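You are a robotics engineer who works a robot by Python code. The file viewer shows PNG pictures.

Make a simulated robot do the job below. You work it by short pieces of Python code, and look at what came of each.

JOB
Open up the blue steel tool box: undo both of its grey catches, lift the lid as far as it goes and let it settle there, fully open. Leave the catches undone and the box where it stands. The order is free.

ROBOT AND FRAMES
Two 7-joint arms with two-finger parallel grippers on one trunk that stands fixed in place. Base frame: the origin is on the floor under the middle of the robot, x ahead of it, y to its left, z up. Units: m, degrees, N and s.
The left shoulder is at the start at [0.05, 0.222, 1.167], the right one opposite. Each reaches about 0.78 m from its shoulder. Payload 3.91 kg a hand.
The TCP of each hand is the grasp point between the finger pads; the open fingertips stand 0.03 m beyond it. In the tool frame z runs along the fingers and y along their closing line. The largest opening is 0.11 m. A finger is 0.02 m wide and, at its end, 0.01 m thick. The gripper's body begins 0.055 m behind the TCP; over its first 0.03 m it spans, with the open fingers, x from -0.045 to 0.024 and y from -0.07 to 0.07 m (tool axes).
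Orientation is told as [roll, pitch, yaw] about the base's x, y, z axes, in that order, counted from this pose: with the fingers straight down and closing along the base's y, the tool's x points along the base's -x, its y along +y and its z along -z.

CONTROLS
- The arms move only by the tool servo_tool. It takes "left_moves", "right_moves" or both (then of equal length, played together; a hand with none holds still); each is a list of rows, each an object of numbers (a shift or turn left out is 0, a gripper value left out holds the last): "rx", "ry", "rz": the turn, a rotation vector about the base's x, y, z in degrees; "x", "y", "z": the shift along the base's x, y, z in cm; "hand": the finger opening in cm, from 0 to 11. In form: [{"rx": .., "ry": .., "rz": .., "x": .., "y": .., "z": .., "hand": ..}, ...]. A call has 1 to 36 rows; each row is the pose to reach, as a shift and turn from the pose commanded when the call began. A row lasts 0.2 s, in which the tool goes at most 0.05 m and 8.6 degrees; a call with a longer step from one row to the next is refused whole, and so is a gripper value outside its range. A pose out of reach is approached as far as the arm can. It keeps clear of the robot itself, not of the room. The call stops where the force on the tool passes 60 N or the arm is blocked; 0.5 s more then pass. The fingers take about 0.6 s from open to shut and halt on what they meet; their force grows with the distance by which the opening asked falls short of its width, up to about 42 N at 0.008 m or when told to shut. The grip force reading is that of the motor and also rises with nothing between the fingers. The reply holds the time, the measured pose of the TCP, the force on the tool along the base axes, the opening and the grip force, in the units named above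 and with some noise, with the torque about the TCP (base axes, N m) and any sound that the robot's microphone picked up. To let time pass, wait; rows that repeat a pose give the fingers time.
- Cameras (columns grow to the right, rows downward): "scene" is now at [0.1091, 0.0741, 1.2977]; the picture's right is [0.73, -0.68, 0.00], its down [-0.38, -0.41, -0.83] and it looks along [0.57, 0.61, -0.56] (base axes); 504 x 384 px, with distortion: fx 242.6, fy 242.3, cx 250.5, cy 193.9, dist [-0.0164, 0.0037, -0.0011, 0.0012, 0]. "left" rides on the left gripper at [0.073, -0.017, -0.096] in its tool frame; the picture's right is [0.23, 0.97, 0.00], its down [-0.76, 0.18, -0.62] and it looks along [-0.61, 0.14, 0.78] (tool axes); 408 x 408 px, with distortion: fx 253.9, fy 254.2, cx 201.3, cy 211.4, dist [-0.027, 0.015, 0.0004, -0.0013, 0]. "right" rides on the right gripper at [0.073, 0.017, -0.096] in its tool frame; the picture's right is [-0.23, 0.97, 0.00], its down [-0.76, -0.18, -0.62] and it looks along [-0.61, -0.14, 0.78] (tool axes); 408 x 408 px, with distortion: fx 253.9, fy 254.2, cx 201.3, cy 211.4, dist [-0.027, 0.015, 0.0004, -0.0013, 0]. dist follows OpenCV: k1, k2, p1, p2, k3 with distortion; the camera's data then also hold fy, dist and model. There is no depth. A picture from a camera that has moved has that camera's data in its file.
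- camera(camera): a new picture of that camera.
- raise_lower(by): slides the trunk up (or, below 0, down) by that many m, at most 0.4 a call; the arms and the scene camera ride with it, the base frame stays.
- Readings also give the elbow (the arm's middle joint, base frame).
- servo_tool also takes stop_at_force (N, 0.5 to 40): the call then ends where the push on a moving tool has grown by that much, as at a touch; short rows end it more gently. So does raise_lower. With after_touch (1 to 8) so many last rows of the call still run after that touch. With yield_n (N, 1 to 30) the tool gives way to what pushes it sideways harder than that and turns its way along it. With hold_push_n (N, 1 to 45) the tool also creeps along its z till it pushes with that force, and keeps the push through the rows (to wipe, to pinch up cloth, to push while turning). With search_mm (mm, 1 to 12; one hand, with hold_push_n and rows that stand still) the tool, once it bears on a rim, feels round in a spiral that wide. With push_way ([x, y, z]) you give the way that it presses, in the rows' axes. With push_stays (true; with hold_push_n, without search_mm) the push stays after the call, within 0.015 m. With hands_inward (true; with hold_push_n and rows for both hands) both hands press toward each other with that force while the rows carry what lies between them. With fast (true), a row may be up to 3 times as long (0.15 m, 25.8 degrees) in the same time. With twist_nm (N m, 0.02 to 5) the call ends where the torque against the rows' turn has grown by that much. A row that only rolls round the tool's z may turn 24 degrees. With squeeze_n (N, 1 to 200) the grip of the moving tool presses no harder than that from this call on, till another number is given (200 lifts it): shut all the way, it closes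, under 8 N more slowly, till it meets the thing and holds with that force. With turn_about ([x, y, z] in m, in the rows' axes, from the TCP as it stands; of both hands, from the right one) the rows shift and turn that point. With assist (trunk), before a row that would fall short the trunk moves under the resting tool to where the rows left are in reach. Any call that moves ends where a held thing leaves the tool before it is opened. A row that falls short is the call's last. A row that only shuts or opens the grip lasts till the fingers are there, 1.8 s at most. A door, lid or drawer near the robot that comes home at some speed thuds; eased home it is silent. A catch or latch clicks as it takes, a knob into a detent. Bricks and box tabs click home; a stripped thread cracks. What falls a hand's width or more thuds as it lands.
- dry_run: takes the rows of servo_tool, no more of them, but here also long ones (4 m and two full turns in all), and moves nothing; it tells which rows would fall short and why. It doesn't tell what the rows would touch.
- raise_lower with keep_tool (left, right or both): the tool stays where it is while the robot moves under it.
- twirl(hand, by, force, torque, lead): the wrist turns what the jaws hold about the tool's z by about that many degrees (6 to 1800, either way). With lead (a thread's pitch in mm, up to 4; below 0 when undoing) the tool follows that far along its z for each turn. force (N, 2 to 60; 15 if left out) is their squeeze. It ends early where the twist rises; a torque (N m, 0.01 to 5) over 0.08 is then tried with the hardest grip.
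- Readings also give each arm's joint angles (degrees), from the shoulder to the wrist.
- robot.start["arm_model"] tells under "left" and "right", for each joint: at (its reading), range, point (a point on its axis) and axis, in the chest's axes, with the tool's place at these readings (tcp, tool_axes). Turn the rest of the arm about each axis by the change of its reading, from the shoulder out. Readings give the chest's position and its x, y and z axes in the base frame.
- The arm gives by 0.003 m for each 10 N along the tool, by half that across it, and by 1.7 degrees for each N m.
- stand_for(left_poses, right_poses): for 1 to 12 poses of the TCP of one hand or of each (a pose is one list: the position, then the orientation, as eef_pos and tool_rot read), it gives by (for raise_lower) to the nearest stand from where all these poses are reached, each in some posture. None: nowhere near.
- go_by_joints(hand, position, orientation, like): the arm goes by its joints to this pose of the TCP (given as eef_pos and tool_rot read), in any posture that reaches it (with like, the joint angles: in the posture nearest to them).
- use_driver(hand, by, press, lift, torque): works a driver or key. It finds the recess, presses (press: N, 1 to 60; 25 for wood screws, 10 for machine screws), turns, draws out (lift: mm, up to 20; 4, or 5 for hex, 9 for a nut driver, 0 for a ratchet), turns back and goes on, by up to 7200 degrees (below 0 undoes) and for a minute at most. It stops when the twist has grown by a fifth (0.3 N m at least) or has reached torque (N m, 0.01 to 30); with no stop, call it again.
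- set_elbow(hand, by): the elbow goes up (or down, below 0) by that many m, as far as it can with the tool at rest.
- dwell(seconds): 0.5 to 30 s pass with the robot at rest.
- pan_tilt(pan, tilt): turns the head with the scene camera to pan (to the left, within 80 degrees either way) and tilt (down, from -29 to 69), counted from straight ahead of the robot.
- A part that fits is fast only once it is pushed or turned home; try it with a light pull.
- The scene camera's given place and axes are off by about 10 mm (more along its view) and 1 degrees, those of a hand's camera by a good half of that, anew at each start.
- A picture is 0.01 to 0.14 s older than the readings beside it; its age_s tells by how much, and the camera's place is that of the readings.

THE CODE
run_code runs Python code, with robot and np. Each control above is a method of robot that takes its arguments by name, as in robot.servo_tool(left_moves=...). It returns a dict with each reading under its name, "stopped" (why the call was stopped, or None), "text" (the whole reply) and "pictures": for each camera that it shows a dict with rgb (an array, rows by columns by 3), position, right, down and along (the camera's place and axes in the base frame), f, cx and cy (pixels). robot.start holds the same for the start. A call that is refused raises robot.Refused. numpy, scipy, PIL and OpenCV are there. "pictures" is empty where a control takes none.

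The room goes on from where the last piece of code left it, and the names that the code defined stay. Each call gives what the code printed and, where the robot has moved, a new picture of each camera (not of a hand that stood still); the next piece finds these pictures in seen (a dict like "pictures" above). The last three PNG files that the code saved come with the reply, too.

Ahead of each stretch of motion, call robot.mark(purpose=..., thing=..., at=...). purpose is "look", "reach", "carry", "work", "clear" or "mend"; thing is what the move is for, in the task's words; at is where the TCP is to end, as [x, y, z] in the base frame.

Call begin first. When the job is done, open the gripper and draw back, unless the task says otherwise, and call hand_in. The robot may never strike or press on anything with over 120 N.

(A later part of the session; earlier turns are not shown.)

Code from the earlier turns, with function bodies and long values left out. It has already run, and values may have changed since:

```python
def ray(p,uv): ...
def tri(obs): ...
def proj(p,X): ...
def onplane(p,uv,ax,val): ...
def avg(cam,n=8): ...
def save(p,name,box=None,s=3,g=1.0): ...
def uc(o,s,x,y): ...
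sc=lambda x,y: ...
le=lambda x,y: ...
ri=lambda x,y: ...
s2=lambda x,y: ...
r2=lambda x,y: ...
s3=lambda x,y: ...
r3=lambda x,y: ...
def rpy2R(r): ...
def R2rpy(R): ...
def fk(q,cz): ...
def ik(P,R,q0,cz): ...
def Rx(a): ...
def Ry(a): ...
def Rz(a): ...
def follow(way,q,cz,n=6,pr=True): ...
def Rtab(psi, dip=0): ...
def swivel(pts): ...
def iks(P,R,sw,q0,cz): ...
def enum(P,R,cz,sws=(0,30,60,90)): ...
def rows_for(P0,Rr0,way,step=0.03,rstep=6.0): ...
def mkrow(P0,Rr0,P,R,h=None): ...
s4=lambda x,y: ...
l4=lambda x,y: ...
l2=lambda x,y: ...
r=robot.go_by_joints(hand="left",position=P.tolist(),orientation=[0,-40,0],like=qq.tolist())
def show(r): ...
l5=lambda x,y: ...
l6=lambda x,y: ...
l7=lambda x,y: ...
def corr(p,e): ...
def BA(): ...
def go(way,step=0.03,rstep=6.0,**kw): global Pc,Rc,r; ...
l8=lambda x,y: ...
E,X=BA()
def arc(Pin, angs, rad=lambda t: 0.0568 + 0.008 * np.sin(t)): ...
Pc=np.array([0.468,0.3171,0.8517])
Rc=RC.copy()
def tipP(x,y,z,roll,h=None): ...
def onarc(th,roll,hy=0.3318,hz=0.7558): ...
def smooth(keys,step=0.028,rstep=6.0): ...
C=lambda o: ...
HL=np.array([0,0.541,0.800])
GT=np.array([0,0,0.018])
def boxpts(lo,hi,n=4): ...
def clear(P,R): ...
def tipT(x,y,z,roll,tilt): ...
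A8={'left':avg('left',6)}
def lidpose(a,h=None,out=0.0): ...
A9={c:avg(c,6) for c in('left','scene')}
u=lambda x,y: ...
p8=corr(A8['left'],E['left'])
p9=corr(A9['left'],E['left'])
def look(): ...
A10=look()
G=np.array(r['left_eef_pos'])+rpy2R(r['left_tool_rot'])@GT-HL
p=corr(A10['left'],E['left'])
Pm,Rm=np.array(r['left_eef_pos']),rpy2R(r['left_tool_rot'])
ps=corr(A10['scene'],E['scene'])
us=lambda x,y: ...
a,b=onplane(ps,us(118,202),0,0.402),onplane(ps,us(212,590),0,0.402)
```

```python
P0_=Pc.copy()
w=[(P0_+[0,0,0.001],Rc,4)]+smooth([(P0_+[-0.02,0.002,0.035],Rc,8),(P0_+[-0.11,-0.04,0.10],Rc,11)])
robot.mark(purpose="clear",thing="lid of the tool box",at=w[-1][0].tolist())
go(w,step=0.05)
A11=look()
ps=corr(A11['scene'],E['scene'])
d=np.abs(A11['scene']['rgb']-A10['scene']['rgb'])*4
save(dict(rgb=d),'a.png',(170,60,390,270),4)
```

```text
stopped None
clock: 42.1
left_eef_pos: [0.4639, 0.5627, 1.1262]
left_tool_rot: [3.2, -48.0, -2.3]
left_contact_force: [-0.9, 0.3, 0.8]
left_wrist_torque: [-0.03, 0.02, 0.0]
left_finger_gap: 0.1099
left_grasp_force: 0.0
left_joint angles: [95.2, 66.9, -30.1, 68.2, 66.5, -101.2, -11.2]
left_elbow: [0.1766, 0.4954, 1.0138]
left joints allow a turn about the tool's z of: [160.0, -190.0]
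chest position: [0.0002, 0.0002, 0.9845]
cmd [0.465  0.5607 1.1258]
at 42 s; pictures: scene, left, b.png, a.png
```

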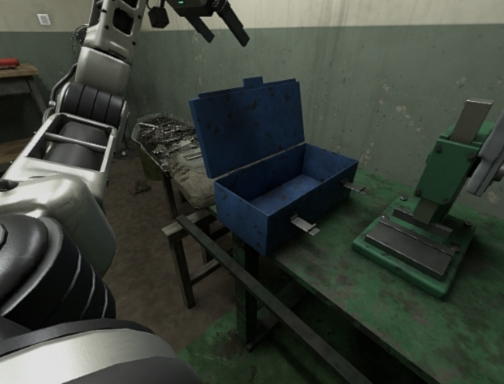

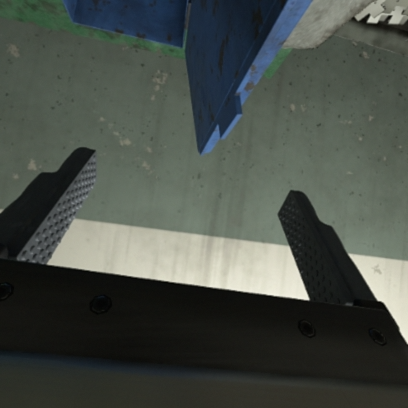

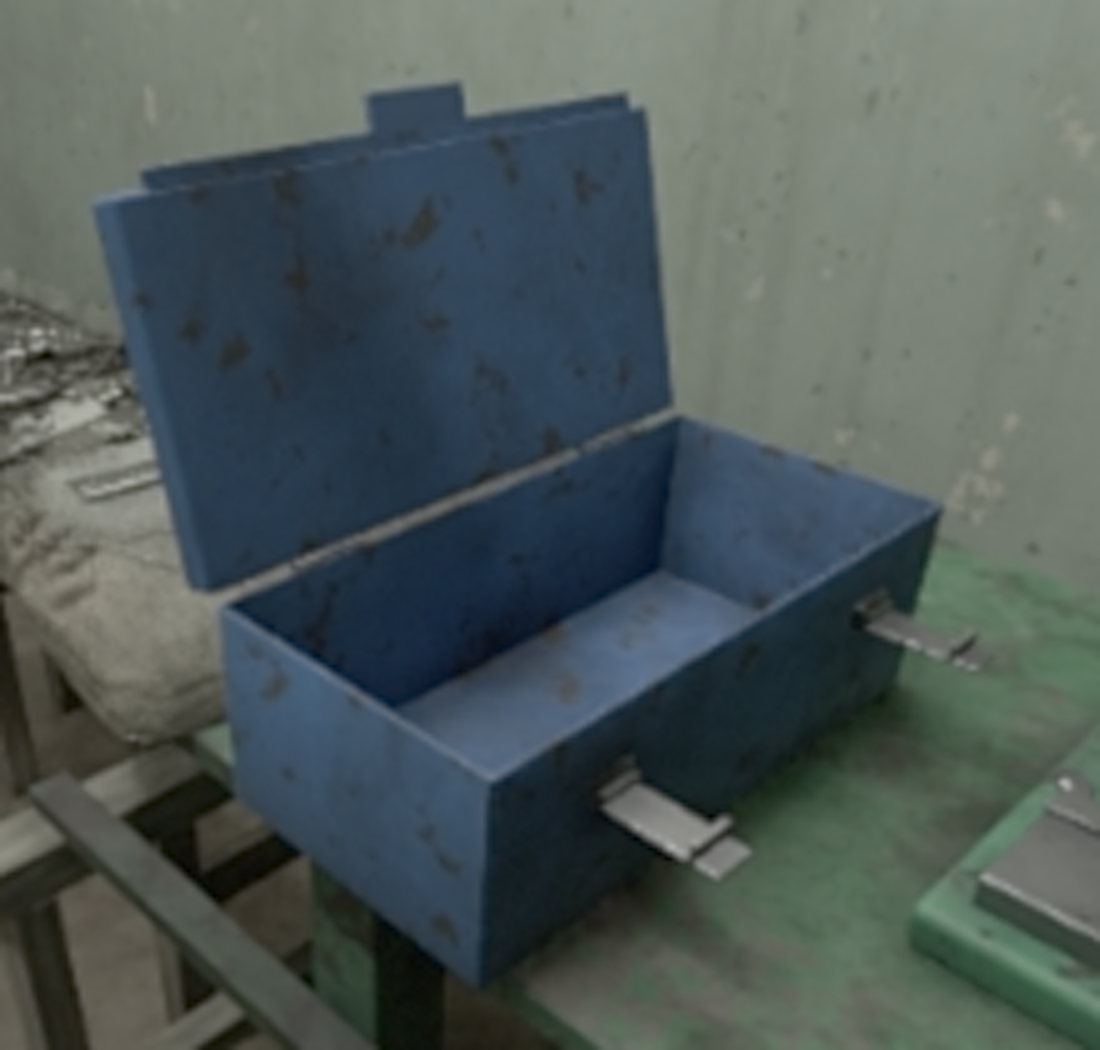

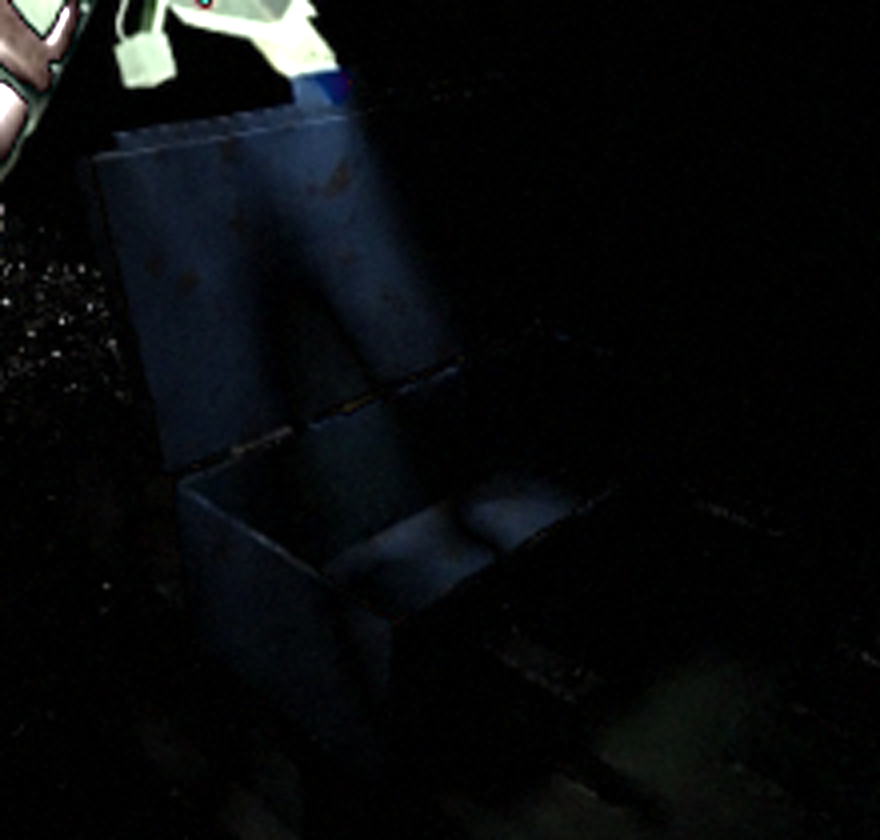

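Request:
hand_in()

```text
Handed in.
```

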